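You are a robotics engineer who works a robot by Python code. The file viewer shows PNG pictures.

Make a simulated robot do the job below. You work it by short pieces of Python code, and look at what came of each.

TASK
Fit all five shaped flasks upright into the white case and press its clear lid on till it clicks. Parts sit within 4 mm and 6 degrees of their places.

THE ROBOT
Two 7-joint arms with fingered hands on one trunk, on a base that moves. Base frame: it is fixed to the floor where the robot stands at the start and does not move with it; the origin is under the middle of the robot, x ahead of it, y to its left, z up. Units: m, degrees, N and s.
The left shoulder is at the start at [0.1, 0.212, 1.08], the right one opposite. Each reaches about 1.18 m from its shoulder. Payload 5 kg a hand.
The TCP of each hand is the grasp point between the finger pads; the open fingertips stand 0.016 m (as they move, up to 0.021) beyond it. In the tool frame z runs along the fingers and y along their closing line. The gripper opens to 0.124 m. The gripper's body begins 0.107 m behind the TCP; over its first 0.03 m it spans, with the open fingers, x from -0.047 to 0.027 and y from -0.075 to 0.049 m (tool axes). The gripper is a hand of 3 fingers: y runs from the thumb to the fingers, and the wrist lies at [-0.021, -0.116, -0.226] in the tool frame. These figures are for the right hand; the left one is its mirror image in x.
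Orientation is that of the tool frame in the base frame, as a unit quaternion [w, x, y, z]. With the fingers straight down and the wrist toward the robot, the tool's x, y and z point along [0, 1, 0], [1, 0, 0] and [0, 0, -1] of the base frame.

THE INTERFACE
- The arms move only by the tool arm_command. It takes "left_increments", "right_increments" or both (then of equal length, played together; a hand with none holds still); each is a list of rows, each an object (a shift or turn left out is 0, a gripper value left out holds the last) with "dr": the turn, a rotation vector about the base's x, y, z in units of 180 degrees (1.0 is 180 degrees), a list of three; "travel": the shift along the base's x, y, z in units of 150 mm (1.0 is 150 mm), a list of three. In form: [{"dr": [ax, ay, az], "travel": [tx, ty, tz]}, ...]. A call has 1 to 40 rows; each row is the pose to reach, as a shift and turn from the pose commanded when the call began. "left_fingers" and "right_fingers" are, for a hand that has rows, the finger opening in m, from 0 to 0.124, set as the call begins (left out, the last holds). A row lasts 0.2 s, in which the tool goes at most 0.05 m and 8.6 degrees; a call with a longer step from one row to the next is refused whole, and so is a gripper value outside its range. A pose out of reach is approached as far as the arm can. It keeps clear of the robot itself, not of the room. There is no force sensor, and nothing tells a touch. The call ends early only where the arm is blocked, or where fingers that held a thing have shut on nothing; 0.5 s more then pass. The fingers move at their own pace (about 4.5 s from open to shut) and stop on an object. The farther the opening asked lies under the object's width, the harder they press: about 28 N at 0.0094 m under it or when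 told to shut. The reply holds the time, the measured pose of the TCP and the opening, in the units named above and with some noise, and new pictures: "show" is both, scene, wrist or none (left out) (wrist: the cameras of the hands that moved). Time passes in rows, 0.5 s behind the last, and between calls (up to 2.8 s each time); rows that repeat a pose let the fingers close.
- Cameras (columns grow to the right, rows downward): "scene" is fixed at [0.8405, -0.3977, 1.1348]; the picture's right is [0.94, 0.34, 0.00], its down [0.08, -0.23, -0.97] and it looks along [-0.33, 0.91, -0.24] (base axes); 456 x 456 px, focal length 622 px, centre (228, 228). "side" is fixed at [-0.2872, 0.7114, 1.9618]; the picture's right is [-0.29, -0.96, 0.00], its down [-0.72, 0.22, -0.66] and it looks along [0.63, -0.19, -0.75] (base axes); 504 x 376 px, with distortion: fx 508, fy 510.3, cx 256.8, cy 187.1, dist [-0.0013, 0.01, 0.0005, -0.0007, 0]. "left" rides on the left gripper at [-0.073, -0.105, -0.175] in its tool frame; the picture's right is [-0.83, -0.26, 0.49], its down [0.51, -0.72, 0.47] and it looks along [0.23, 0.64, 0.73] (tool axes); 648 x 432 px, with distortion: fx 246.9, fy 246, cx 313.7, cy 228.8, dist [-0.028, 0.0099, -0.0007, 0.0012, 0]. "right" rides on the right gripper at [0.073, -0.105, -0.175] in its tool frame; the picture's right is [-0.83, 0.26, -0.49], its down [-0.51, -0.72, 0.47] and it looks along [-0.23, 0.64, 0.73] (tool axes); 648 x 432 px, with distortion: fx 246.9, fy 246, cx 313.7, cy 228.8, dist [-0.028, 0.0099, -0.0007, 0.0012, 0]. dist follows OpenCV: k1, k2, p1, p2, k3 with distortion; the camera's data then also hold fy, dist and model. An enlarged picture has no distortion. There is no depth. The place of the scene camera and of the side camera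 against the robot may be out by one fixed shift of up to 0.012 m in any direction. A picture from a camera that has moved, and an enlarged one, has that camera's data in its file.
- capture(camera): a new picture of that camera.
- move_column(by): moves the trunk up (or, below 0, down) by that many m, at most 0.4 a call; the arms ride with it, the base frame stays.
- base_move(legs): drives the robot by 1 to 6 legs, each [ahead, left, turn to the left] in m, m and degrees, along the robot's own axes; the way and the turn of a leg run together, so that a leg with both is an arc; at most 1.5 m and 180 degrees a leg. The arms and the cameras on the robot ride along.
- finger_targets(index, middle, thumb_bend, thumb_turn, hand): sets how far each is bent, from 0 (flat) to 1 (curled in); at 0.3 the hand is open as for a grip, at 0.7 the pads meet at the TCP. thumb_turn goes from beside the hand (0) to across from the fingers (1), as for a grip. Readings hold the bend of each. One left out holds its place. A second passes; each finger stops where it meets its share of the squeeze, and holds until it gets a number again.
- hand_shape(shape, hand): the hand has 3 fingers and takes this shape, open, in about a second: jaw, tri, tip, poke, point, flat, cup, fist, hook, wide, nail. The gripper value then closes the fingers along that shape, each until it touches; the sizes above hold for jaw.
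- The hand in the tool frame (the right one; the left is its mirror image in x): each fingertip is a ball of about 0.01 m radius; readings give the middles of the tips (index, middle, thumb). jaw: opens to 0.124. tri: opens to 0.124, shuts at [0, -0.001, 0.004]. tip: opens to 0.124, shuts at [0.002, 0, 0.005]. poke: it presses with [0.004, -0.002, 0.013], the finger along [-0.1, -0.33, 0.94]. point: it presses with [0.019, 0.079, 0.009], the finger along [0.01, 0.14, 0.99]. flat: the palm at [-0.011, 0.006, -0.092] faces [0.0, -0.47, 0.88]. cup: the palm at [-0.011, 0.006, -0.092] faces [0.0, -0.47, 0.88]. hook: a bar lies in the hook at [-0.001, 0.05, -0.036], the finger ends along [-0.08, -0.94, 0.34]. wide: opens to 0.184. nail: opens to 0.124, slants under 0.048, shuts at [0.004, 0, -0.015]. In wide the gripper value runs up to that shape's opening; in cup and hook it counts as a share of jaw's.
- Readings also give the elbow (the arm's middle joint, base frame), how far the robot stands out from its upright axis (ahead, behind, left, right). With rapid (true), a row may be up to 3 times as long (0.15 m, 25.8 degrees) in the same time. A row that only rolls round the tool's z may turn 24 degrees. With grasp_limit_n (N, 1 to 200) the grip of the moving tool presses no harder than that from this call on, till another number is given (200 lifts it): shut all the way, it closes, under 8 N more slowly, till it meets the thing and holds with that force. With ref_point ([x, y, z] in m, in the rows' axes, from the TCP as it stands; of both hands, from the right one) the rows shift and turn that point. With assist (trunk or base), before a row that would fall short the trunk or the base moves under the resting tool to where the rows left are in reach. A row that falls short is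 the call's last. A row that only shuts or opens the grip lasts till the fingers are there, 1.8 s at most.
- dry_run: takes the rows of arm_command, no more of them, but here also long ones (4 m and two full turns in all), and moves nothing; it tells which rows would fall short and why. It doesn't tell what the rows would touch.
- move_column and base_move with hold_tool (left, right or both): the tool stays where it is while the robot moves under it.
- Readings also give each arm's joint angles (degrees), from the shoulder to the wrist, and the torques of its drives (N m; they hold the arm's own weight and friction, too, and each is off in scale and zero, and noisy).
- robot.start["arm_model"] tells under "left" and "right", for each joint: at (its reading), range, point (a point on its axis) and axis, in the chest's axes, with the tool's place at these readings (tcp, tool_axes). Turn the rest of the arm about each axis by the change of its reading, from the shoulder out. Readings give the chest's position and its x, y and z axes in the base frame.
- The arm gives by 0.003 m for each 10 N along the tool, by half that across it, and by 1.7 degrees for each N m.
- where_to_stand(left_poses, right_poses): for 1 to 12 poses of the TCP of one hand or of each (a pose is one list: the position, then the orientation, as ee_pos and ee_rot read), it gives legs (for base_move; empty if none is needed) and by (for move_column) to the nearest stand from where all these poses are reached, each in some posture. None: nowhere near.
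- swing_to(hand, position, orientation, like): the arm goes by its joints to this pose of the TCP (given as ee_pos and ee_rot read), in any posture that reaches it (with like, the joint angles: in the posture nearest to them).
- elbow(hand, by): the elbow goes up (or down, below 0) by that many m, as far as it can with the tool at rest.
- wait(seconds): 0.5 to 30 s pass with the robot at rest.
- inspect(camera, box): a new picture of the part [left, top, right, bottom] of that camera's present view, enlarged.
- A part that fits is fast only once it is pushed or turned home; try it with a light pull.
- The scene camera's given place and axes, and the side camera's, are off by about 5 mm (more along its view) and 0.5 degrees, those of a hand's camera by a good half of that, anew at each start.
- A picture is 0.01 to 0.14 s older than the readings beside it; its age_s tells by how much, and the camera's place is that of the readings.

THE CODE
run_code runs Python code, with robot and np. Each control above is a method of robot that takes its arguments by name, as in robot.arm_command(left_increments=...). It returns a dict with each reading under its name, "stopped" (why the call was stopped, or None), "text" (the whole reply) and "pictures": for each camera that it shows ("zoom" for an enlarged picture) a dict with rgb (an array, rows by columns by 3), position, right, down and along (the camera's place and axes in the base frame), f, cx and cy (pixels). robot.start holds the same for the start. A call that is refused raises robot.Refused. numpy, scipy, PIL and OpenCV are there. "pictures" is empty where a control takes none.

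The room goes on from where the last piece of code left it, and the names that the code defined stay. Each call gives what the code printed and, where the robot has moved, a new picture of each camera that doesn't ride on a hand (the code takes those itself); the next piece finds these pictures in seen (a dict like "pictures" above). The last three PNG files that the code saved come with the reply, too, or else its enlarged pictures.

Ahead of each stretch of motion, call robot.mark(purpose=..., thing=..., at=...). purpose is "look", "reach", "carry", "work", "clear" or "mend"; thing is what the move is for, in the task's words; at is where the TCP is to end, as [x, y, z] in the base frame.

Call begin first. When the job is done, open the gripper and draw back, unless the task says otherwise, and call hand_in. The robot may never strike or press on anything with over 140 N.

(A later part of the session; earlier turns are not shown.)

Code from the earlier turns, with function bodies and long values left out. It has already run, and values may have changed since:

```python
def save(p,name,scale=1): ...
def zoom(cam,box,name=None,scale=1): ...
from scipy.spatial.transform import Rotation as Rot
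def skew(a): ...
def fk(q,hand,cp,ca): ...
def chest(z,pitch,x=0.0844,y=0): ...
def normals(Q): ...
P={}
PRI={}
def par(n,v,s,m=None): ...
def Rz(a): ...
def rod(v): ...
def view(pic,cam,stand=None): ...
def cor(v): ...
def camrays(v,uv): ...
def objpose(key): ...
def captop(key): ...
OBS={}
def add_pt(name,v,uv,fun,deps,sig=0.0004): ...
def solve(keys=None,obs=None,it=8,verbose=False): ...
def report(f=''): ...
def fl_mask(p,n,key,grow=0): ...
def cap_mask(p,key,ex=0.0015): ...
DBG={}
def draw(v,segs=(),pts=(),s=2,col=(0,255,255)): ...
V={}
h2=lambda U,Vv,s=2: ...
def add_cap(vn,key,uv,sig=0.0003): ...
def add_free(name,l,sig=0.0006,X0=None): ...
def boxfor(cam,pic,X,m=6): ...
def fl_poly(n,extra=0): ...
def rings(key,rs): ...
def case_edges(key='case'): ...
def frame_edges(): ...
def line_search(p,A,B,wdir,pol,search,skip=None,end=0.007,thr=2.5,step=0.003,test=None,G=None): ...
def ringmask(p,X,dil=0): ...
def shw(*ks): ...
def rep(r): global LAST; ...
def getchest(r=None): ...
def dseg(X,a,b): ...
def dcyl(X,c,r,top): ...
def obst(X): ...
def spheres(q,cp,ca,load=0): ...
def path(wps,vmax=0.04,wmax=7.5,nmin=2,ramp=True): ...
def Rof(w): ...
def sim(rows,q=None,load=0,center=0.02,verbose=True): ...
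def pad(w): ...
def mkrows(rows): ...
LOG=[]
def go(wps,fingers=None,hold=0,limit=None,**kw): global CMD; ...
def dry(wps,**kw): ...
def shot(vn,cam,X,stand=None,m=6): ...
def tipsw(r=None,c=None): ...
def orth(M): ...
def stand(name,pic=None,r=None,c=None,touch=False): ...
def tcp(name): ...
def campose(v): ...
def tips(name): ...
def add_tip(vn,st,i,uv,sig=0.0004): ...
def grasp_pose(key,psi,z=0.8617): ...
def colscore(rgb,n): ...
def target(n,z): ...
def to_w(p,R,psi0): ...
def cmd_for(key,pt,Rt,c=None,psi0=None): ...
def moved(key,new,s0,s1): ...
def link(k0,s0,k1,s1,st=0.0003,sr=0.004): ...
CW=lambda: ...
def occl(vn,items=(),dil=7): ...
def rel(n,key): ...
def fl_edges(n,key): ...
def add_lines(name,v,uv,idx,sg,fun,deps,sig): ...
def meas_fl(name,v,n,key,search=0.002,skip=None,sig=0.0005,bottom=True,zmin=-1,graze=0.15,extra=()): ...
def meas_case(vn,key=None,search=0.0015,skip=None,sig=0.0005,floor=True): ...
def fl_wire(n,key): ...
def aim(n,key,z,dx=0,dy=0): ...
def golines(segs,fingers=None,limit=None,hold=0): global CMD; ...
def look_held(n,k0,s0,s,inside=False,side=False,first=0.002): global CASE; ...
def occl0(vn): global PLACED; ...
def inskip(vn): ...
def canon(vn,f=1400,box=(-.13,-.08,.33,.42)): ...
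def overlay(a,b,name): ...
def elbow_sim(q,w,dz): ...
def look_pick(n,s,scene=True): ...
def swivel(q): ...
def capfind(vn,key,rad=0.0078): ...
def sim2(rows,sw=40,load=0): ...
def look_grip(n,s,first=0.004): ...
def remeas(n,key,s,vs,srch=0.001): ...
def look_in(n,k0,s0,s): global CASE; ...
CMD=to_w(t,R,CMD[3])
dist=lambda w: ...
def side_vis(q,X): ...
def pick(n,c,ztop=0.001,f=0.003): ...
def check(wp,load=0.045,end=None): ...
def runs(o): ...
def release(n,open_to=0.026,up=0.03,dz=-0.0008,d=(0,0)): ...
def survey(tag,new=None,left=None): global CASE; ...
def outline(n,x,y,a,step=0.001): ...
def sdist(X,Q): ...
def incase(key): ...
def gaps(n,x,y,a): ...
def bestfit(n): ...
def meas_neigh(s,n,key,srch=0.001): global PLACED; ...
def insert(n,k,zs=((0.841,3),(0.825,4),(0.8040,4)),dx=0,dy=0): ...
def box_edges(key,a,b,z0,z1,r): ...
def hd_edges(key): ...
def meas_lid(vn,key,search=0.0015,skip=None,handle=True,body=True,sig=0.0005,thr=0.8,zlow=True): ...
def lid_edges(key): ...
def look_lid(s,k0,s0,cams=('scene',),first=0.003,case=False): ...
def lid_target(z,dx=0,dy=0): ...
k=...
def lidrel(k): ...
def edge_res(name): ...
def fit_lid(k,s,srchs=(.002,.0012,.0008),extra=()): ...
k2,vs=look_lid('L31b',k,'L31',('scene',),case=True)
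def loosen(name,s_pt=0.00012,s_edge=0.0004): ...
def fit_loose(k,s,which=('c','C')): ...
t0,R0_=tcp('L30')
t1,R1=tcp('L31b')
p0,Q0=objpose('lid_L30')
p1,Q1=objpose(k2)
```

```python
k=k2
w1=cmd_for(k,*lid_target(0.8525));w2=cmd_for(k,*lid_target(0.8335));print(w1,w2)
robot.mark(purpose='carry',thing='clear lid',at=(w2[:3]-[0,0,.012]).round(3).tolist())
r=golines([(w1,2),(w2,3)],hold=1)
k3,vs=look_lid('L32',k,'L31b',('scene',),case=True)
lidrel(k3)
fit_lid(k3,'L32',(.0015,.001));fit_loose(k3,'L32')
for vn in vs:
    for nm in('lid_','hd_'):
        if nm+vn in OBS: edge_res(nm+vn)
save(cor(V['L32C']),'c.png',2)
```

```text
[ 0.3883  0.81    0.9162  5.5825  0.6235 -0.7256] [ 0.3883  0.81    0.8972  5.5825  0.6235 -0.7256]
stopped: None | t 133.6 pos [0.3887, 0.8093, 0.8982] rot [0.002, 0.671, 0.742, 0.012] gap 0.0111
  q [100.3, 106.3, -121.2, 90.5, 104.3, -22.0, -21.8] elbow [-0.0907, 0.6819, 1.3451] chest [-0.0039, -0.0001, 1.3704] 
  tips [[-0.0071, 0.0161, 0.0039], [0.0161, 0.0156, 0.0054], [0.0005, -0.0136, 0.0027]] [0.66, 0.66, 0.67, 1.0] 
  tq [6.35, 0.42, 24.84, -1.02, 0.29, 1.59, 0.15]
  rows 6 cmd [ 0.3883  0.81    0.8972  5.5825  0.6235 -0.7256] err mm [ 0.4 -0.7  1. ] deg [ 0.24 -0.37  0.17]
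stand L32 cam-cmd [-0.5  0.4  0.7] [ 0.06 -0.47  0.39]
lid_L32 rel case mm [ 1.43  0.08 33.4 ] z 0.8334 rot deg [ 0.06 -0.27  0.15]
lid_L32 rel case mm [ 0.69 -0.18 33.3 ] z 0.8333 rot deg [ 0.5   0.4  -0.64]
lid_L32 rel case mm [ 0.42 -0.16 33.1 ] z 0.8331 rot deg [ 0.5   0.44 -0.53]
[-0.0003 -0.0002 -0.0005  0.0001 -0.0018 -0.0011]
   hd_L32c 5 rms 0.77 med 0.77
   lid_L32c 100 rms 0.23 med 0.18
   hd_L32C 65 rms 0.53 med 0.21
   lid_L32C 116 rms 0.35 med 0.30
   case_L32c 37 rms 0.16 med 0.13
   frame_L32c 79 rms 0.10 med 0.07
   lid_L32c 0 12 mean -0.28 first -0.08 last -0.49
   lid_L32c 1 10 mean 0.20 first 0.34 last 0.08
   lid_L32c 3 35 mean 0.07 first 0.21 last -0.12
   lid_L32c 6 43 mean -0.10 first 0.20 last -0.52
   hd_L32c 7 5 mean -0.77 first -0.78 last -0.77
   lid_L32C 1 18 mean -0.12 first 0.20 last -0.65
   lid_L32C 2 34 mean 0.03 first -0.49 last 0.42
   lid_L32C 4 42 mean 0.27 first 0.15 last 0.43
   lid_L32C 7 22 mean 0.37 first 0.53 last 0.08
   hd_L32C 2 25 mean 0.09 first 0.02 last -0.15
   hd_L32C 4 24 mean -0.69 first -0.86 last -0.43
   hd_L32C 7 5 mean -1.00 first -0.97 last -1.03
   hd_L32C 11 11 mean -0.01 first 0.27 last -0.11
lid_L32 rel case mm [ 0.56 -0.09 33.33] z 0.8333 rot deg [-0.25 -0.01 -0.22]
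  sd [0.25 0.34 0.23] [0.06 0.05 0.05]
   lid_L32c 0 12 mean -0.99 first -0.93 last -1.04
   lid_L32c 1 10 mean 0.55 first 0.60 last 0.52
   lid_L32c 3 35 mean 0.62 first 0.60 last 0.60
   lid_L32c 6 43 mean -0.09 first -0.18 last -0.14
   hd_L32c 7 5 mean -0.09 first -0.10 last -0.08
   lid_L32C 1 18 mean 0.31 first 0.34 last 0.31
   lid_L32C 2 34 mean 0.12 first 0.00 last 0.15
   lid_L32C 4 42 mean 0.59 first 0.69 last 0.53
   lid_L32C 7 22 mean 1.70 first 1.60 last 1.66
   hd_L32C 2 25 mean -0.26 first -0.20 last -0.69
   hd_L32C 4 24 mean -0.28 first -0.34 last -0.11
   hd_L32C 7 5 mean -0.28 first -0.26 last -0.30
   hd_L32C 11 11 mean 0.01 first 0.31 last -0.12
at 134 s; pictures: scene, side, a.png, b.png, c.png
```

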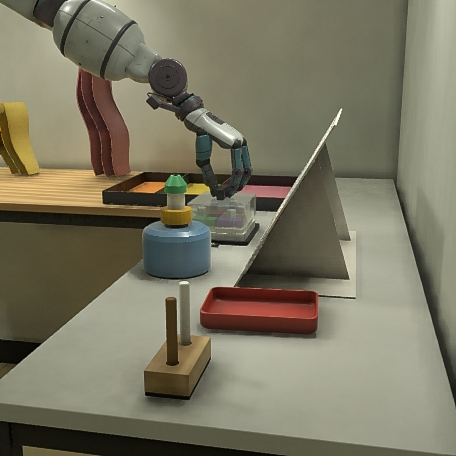

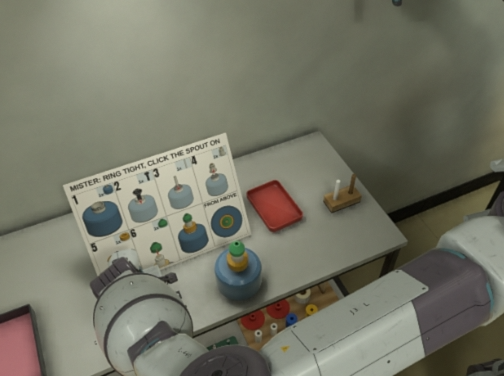

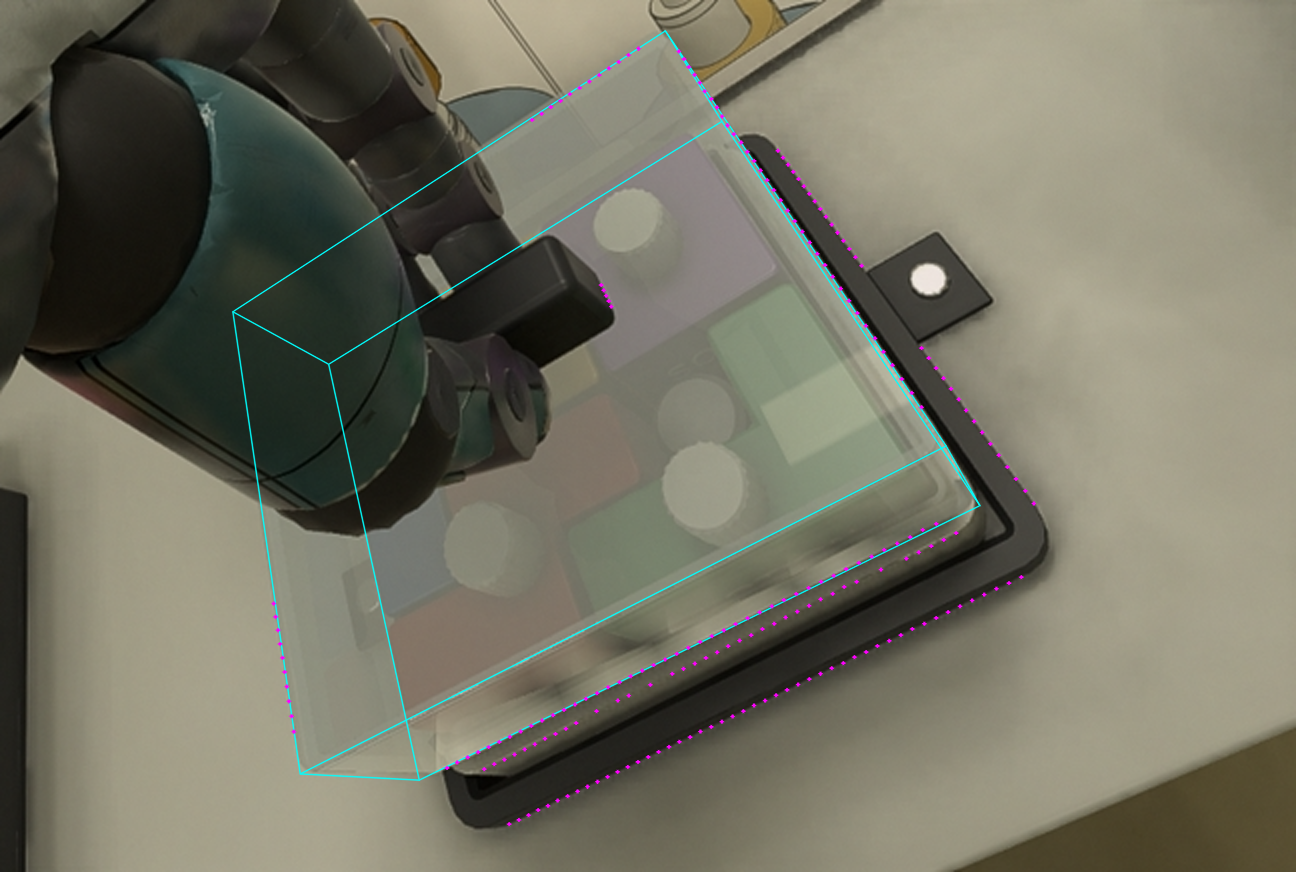

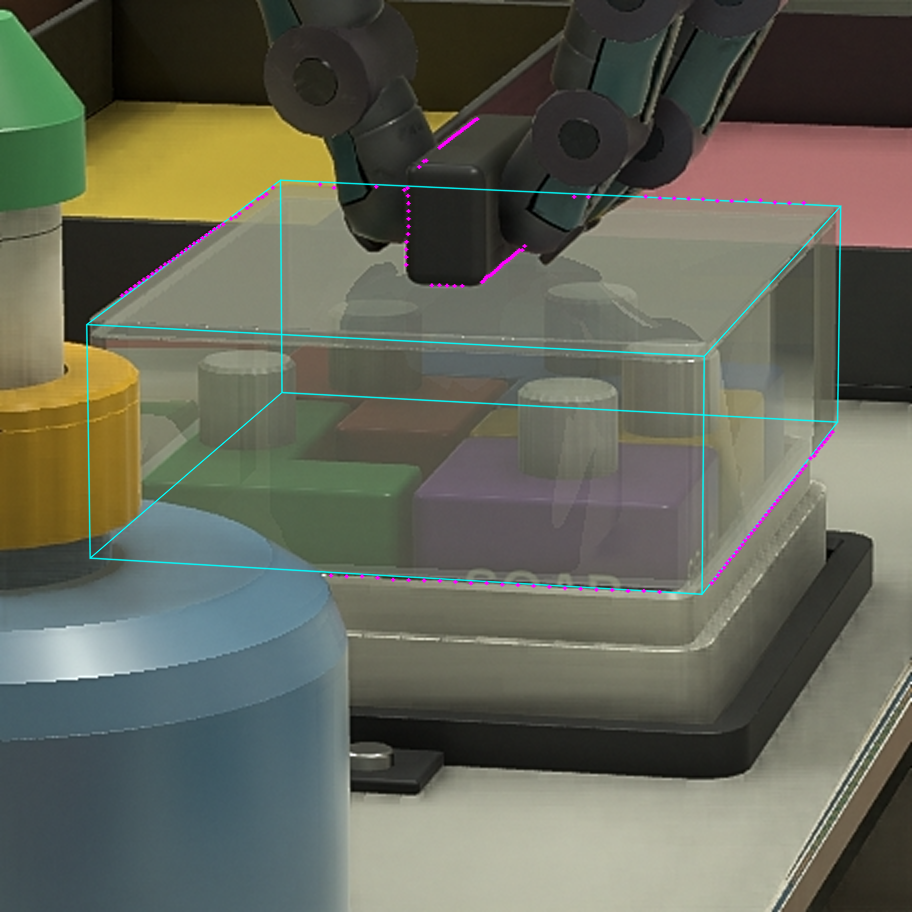

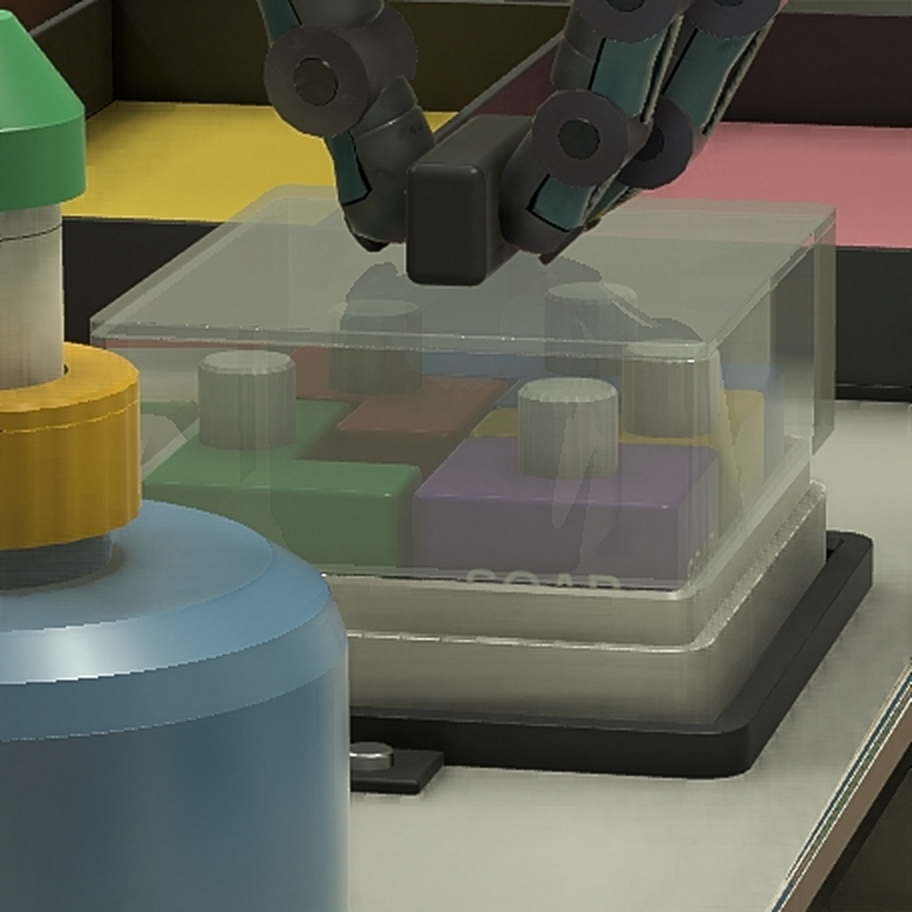

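```python
k=k3
w1=cmd_for(k,*lid_target(0.8322,dx=-0.0005));w2=cmd_for(k,*lid_target(0.8212,dx=-0.0005));print(w1,w2)
r=golines([(w1,1),(w2,4)],hold=1)
k4,vs=look_lid('L33',k,'L32',('scene',),case=True)
lidrel(k4)
import io,contextlib
with contextlib.redirect_stdout(io.StringIO()): fit_lid(k4,'L33',(.002,.001))
fit_loose(k4,'L33')
for vn in vs:
    for nm in('lid_','hd_'):
        if nm+vn in OBS: edge_res(nm+vn)
save(cor(V['L33c']),'a.png',2)
save(cor(V['L33C']),'c.png',2)
```

```text
[ 0.3873  0.8097  0.8961  5.8003  0.8767 -0.6788] [ 0.3873  0.8097  0.8851  5.8003  0.8767 -0.6788]
stopped: None | t 134.8 pos [0.3868, 0.8097, 0.8888] rot [-0.001, 0.67, 0.742, 0.015] gap 0.0111
  q [99.8, 105.4, -122.5, 90.1, 104.3, -20.2, -21.7] elbow [-0.0846, 0.6808, 1.3475] chest [-0.0036, -0.0006, 1.3711] 
  tips [[-0.0071, 0.0161, 0.0039], [0.0161, 0.0156, 0.0054], [0.0005, -0.0136, 0.0027]] [0.66, 0.66, 0.67, 1.0] 
  tq [4.86, -0.8, 21.04, -1.14, 0.52, 1.32, 0.06]
  rows 6 cmd [ 0.3873  0.8097  0.8851  5.8003  0.8767 -0.6788] err mm [-0.5  0.   3.7] deg [ 0.48 -0.39  0.04]
stand L33 cam-cmd [-0.6 -0.8  2. ] [ 0.35 -0.27  0.05]
lid_L33 rel case mm [-0.86  0.19 23.55] z 0.8235 rot deg [ 0.33  0.12 -0.29]
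lid_L33 rel case mm [-0.3  -0.31 23.04] z 0.823 rot deg [ 0.04  0.09 -0.12]
  sd [0.23 0.3  0.22] [0.06 0.05 0.05]
   lid_L33c 0 11 mean -0.73 first -0.63 last -0.79
   lid_L33c 1 10 mean 0.86 first 0.87 last 0.85
   lid_L33c 3 35 mean 0.70 first 0.70 last 0.60
   lid_L33c 6 43 mean 0.03 first 0.05 last 0.05
   hd_L33c 7 5 mean -0.24 first -0.25 last -0.23
   hd_L33c 8 4 mean 0.16 first 0.18 last 0.16
   lid_L33C 1 15 mean 0.26 first 0.26 last 0.32
   lid_L33C 2 33 mean 0.25 first 0.24 last 0.28
   lid_L33C 4 39 mean 0.61 first 0.61 last 0.75
   lid_L33C 7 20 mean 1.90 first 1.96 last 1.73
   hd_L33C 2 22 mean -0.34 first -0.31 last -0.66
   hd_L33C 4 22 mean -0.22 first -0.24 last -0.09
   hd_L33C 7 5 mean -0.25 first -0.27 last -0.23
   hd_L33C 11 11 mean -0.06 first 0.21 last -0.23
at 135 s; pictures: scene, side, b.png, a.png, c.png
```

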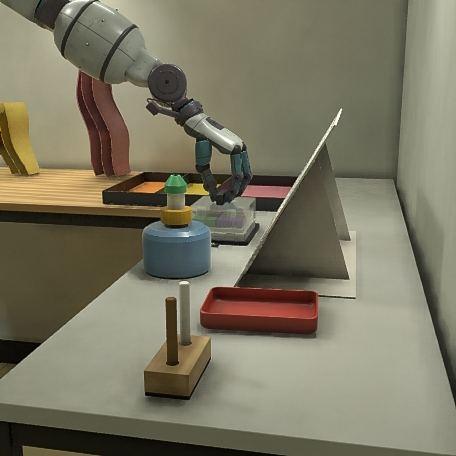

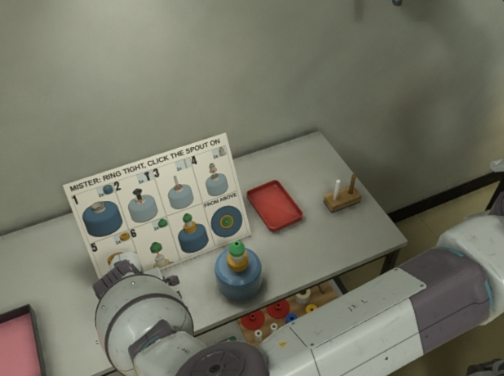

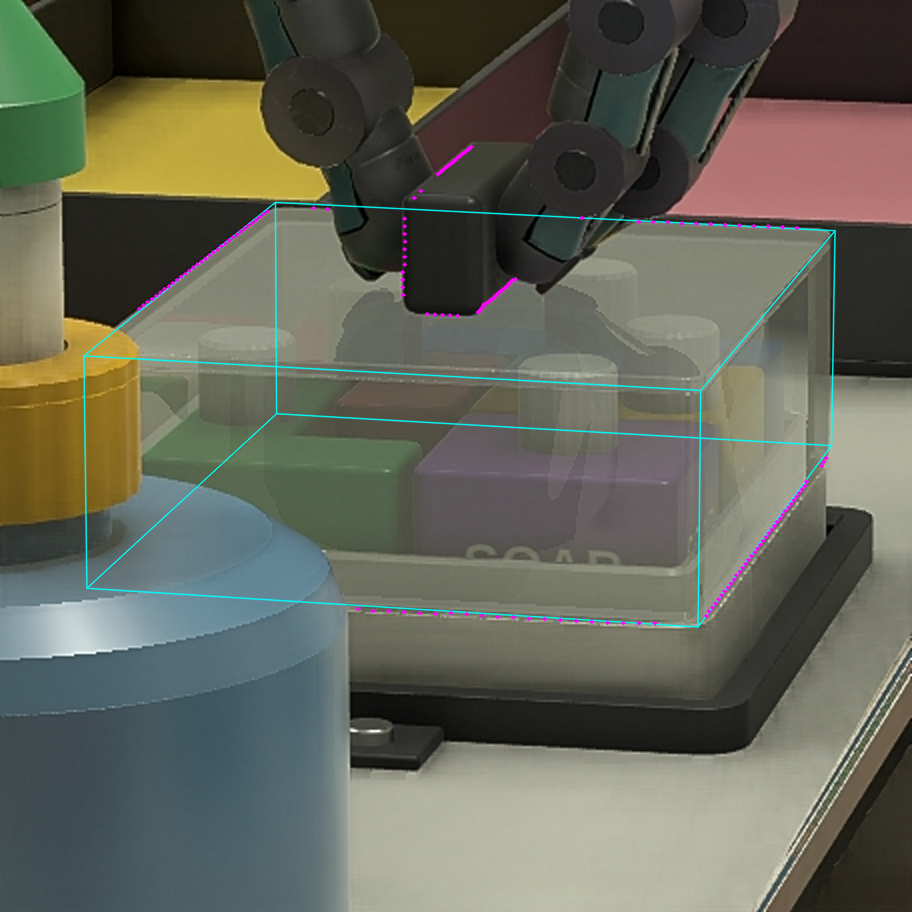

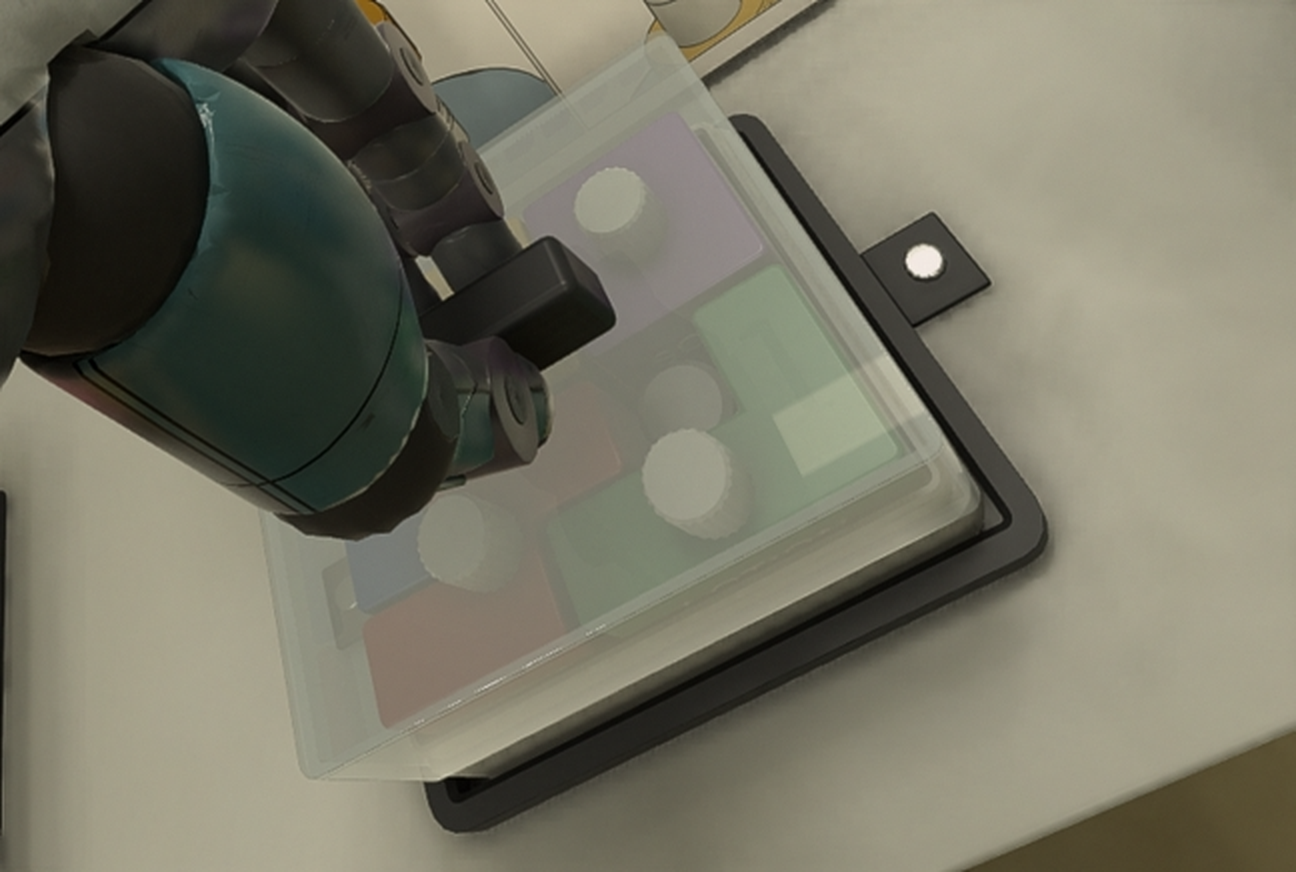

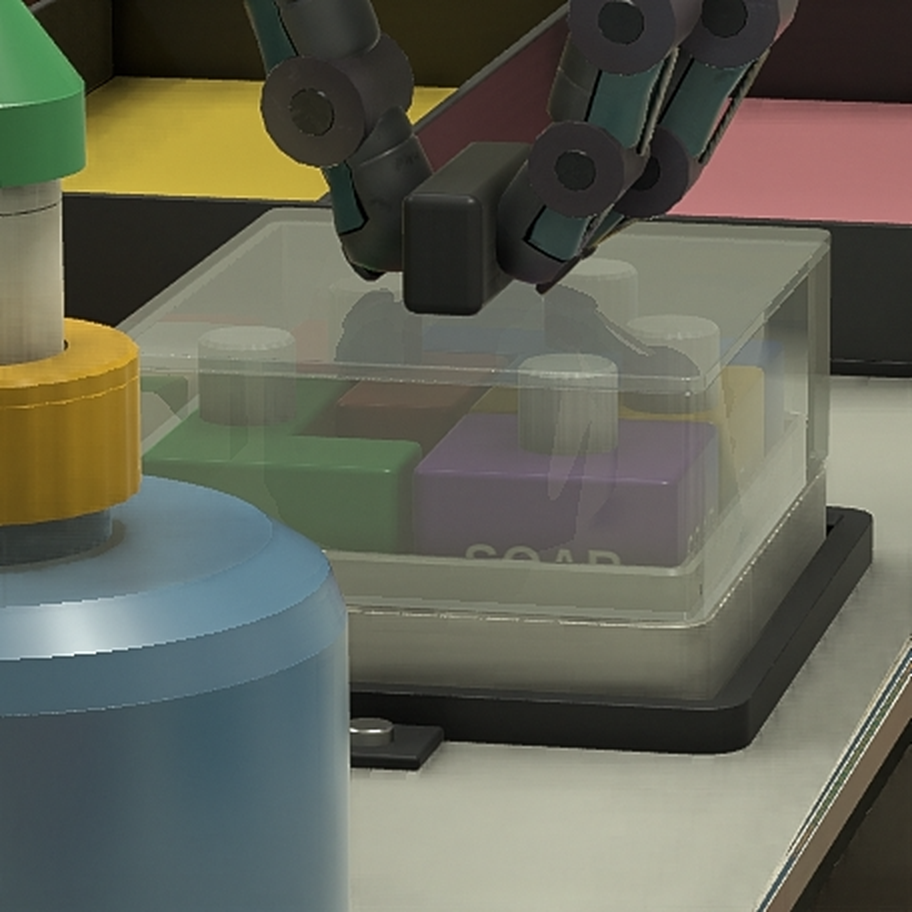

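```python
AM=robot.start['arm_model']['left']
def jac(r):
    q=np.radians(np.array(r['left_joint angles'])-AM['at']);R=np.eye(3);t=np.zeros(3);ax=[];pt=[]
    for i in range(7):
        a=np.array(AM['axis'][i]);p=np.array(AM['point'][i]);ax.append(R@a);pt.append(R@p+t)
        Q=Rot.from_rotvec(a*q[i]).as_matrix();t=t+R@(p-Q@p);R=R@Q
    e=R@AM['tcp']+t;Cx=np.array(r['chest axes']).T
    return np.array([Cx@np.cross(a,e-p) for a,p in zip(ax,pt)]),Cx@e+r['chest position']
J,e=jac(r);print(J.round(3),e)
TQ0=np.array(LOG[-2][1]['left_joint torques'])
def force(r):
    J,_=jac(r);d=np.array(r['left_joint torques'])-TQ0;w=1/np.array([1.2,1.2,.9,.7,.3,.25,.15])
    F=np.linalg.lstsq(J*w[:,None],d*w,rcond=None)[0];print('  F on thing',F.round(1),'res',(d-J@F).round(2));return F
force(r)
print(robot.dry_run(left_increments=mkrows([CMD+[0,0,-.01*i,0,0,0] for i in(1,2,3)]))['text'].split('\n')[0])
pA=zoom('scene',[222,206,264,248],'a.png',2)
```

```text
[[ 0.481 -0.     0.372]
 [-0.598  0.373  0.001]
 [ 0.464  0.127  0.518]
 [ 0.174 -0.636  0.   ]
 [ 0.052 -0.117  0.031]
 [ 0.202  0.111  0.107]
 [ 0.021 -0.042  0.012]] [0.3883 0.8088 0.8868]
  F on thing [ 2.9  0.5 -9. ] res [ 0.47  0.33 -0.54 -0.31  0.41  0.05 -0.02]
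every row is in reach
at 135 s; pictures: scene, side, a.png
```

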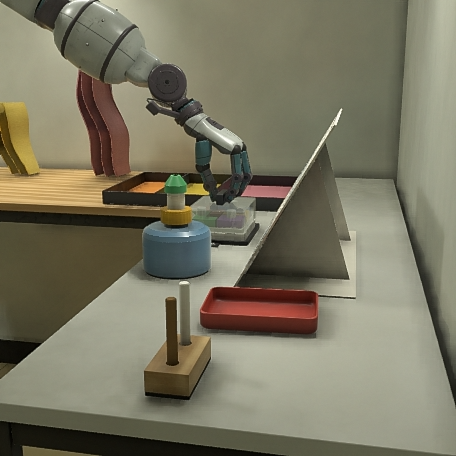

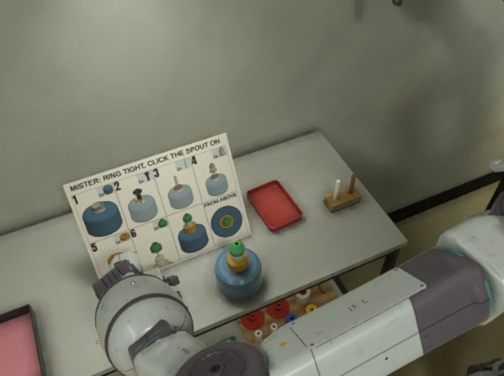

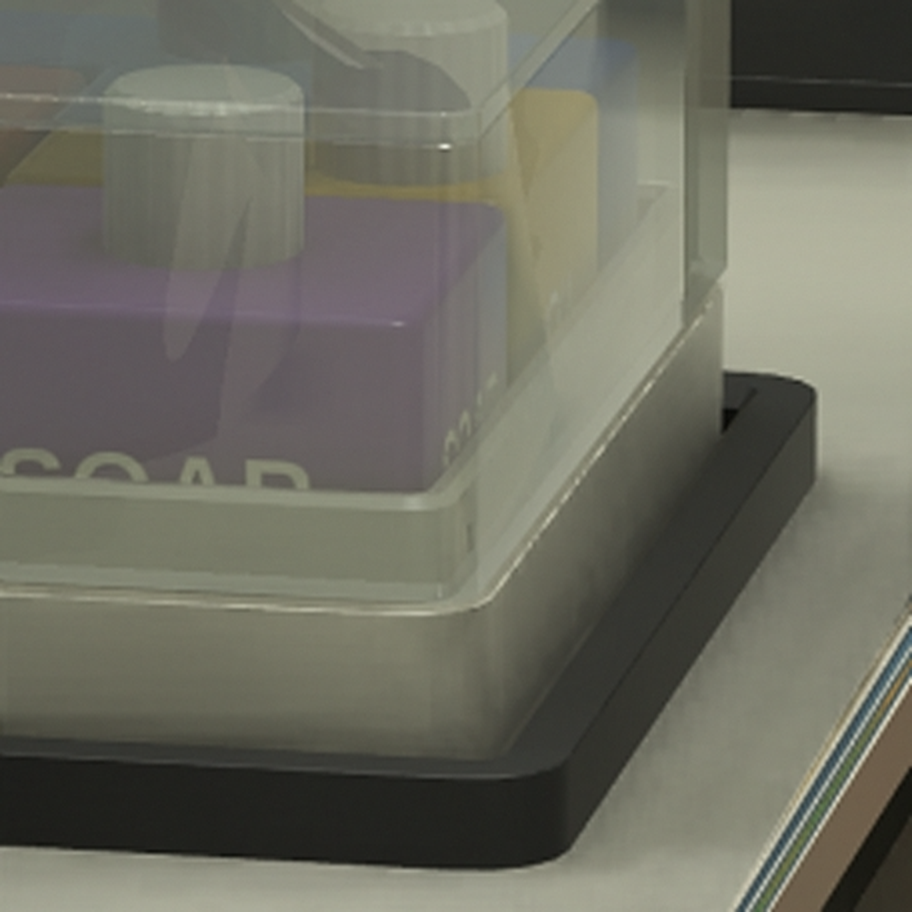

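```python
C_SEAT=CMD.copy()
w=CMD+[0,0,-.011,0,0,0]
robot.mark(purpose='work',thing='clear lid',at=w[:3].round(3).tolist())
r=golines([(w,4)],hold=1);force(r)
def lidlook(s,k0,s0):
    kk,vs=look_lid(s,k0,s0,('scene',),case=True);lidrel(kk);P[kk]=P[k0].copy()
    with contextlib.redirect_stdout(io.StringIO()): fit_lid(kk,s,(.0025,.0015,.001))
    fit_loose(kk,s)
    for vn in vs:
        for nm in('lid_','hd_'):
            if nm+vn in OBS: edge_res(nm+vn)
    save(cor(V[s+'c']),'b.png',2);save(cor(V[s+'C']),'c.png',2);return kk
k5=lidlook('L34',k4,'L33')
pB=zoom('scene',[222,206,264,248],'a.png',2)
```

```text
stopped: None | t 136.0 pos [0.388, 0.8083, 0.8853] rot [0.001, 0.669, 0.743, 0.016] gap 0.0125
  q [99.9, 105.0, -123.2, 89.6, 105.3, -19.5, -22.3] elbow [-0.0803, 0.6827, 1.3483] chest [-0.0065, -0.0041, 1.3714] 
  tips [[-0.0092, 0.0164, 0.0037], [0.0156, 0.0167, 0.0039], [-0.0007, -0.0138, 0.003]] [0.67, 0.67, 0.67, 1.0] 
  tq [-2.7, -1.87, 8.95, 0.01, 0.05, -1.46, -0.02]
  rows 5 cmd [ 0.3873  0.8097  0.8741  5.8003  0.8767 -0.6788] err mm [ 0.7 -1.4 11.2] deg [ 0.41 -0.64  0.2 ]
  F on thing [  2.7  -1.7 -31.4] res [ 1.36 -0.01 -0.74 -0.63  0.38 -0.04  0.09]
stand L34 cam-cmd [ 0.6 -0.5 11.4] [ 0.42 -0.6   0.36]
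lid_L34 rel case mm [ 0.54 -0.66 20.51] z 0.8205 rot deg [ 0.09 -0.18  0.12]
lid_L34 rel case mm [-0.17 -0.48 21.83] z 0.8218 rot deg [ 0.05  0.08 -0.1 ]
  sd [0.23 0.29 0.23] [0.06 0.04 0.05]
   lid_L34c 0 12 mean -0.95 first -0.89 last -1.01
   lid_L34c 1 10 mean 0.63 first 0.64 last 0.63
   lid_L34c 3 26 mean 0.65 first 0.66 last 0.61
   lid_L34c 6 43 mean 0.02 first -0.04 last 0.08
   hd_L34c 7 5 mean -0.18 first -0.19 last -0.18
   hd_L34c 8 4 mean 0.10 first 0.10 last 0.12
   lid_L34C 1 18 mean 0.29 first 0.32 last 0.29
   lid_L34C 2 33 mean 0.22 first 0.16 last 0.27
   lid_L34C 4 42 mean 0.85 first 0.76 last 0.76
   lid_L34C 7 21 mean 1.52 first 1.50 last 1.51
   hd_L34C 2 28 mean -0.38 first -0.29 last -0.75
   hd_L34C 4 19 mean -0.27 first -0.32 last -0.16
   hd_L34C 7 5 mean -0.32 first -0.35 last -0.29
   hd_L34C 11 11 mean -0.05 first 0.09 last -0.11
at 136 s; pictures: scene, side, b.png, c.png, a.png
```

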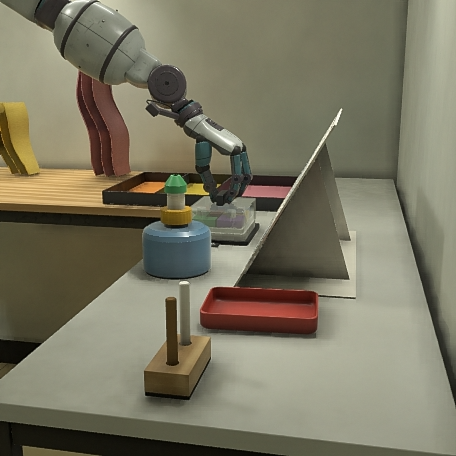

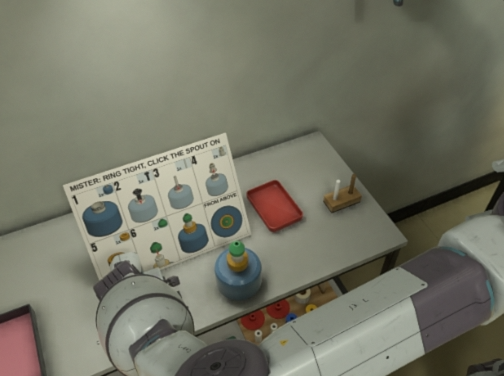

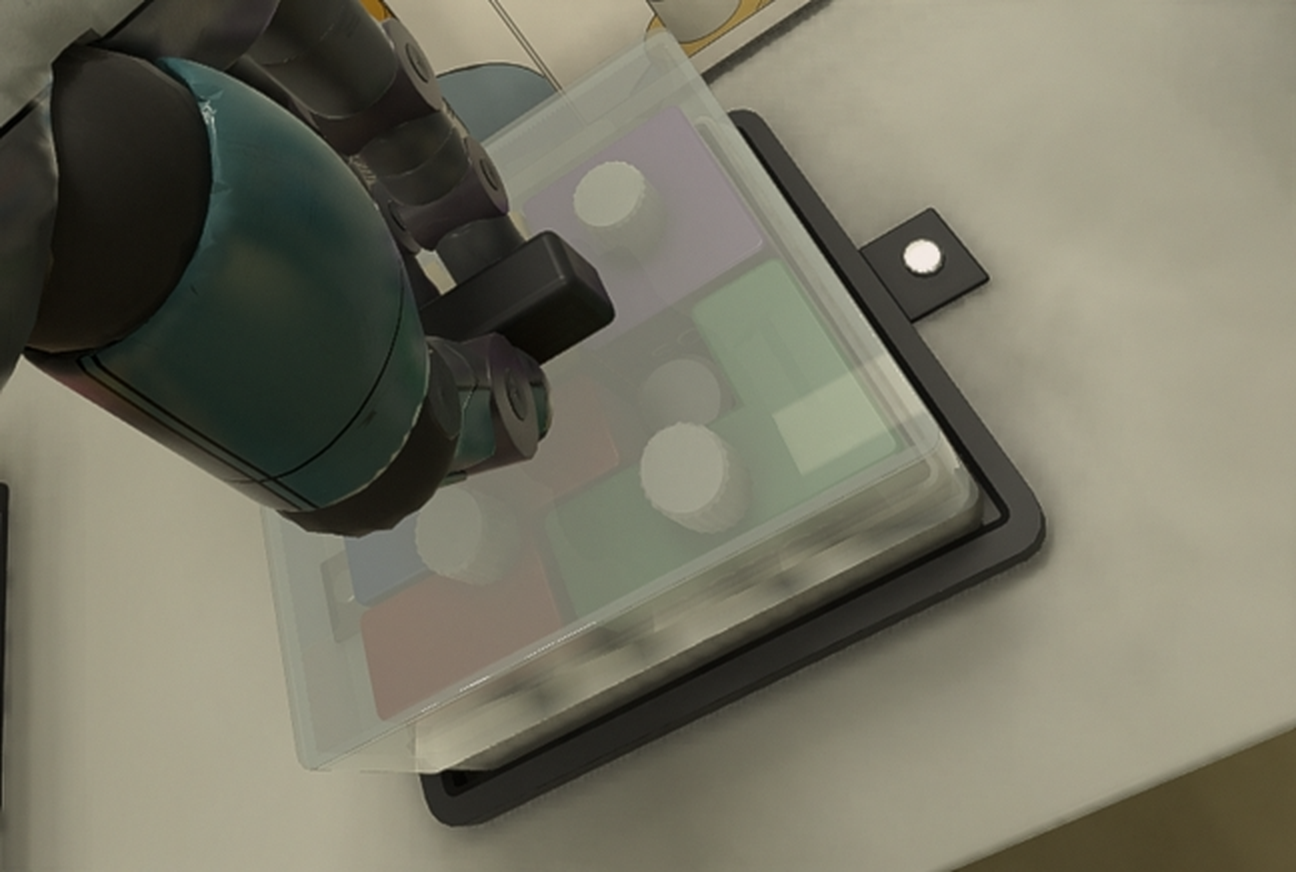

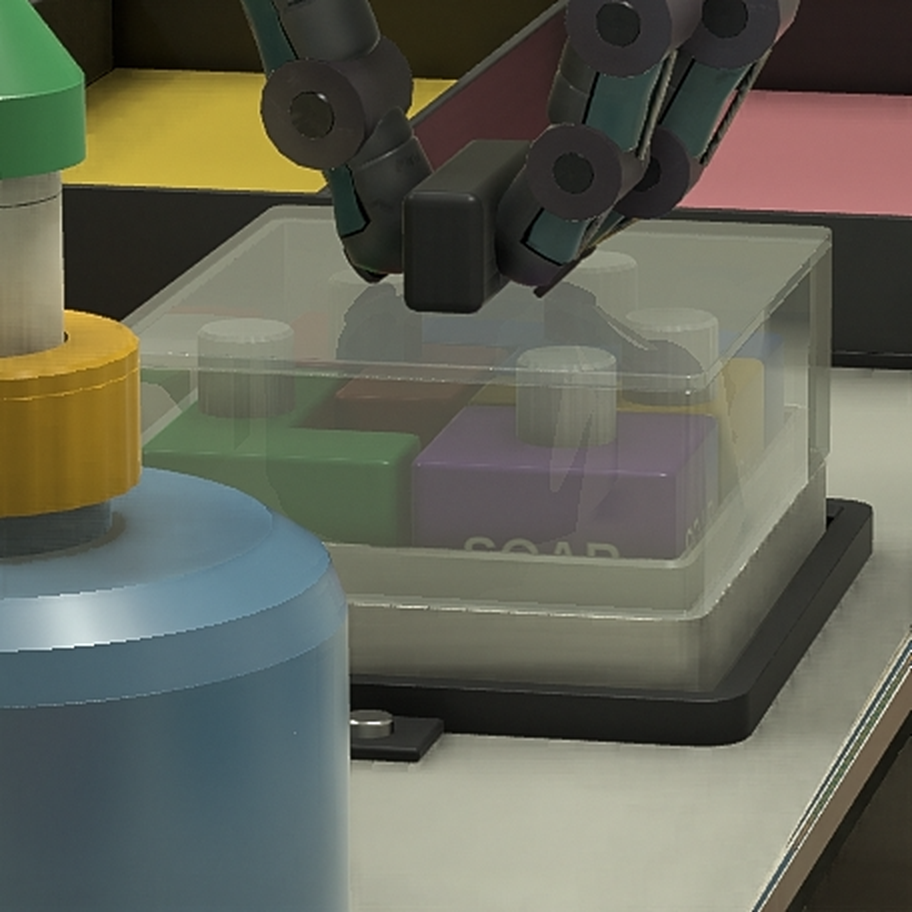

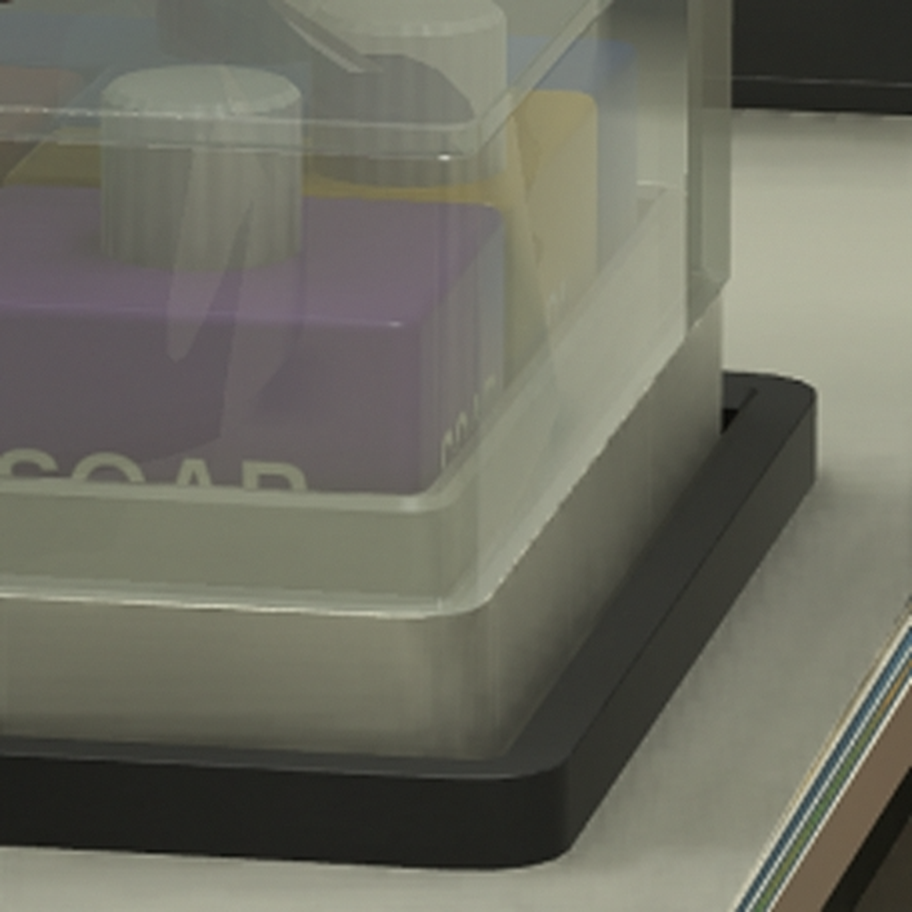

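```python
w=CMD+[0,0,-.004,0,0,0];wu=C_SEAT+[0,0,.0045,0,0,0]
robot.mark(purpose='work',thing='clear lid',at=wu[:3].round(3).tolist())
r=golines([(w,2),(w,1),(C_SEAT,3),(wu,2)],hold=1);force(r)
k6=lidlook('L35',k5,'L34')
pC=zoom('scene',[222,206,264,248],'a.png',2)
```

```text
stopped: None | t 137.8 pos [0.388, 0.8095, 0.8881] rot [-0.001, 0.67, 0.742, 0.013] gap 0.0113
  q [101.8, 105.4, -124.6, 89.7, 103.1, -20.9, -21.1] elbow [-0.0836, 0.6816, 1.3479] chest [-0.0058, 0.0002, 1.3735] 
  tips [[-0.0076, 0.0159, 0.0057], [0.0147, 0.0164, 0.0047], [-0.0007, -0.0138, 0.003]] [0.66, 0.66, 0.67, 1.0] 
  tq [9.8, -2.98, 27.53, -0.87, 0.73, 2.43, 0.16]
  rows 9 cmd [ 0.3873  0.8097  0.8896  5.8003  0.8767 -0.6788] err mm [ 0.7 -0.2 -1.5] deg [ 0.31 -0.24  0.04]
  F on thing [4.2 0.2 1.3] res [ 0.92 -0.92  0.05 -0.49  0.2  -0.18 -0.09]
stand L35 cam-cmd [ 0.7  0.4 -1.9] [ 0.18 -0.27  0.14]
lid_L35 rel case mm [-0.04 -0.25 24.52] z 0.8245 rot deg [-0.06  0.45 -0.32]
lid_L35 rel case mm [ 0.1  -0.36 23.54] z 0.8235 rot deg [ 0.04  0.62 -0.2 ]
  sd [0.23 0.29 0.23] [0.06 0.05 0.05]
   lid_L35c 0 12 mean -1.03 first -0.96 last -1.10
   lid_L35c 1 10 mean 0.40 first 0.42 last 0.37
   lid_L35c 3 19 mean 0.54 first 0.59 last 0.48
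   lid_L35c 6 43 mean -0.12 first -0.12 last -0.10
   hd_L35c 7 5 mean -0.21 first -0.22 last -0.21
   hd_L35c 8 5 mean 0.07 first 0.10 last 0.06
   lid_L35C 1 19 mean 0.38 first 0.40 last 0.35
   lid_L35C 2 34 mean 0.15 first 0.08 last 0.18
   lid_L35C 4 43 mean 0.83 first 0.91 last 0.74
   lid_L35C 7 22 mean 1.63 first 1.65 last 1.57
   hd_L35C 2 25 mean -0.29 first -0.28 last -0.48
   hd_L35C 4 22 mean -0.27 first -0.33 last -0.13
   hd_L35C 7 5 mean -0.27 first -0.28 last -0.25
   hd_L35C 11 11 mean 0.08 first 0.30 last -0.09
at 138 s; pictures: scene, side, b.png, c.png, a.png
```

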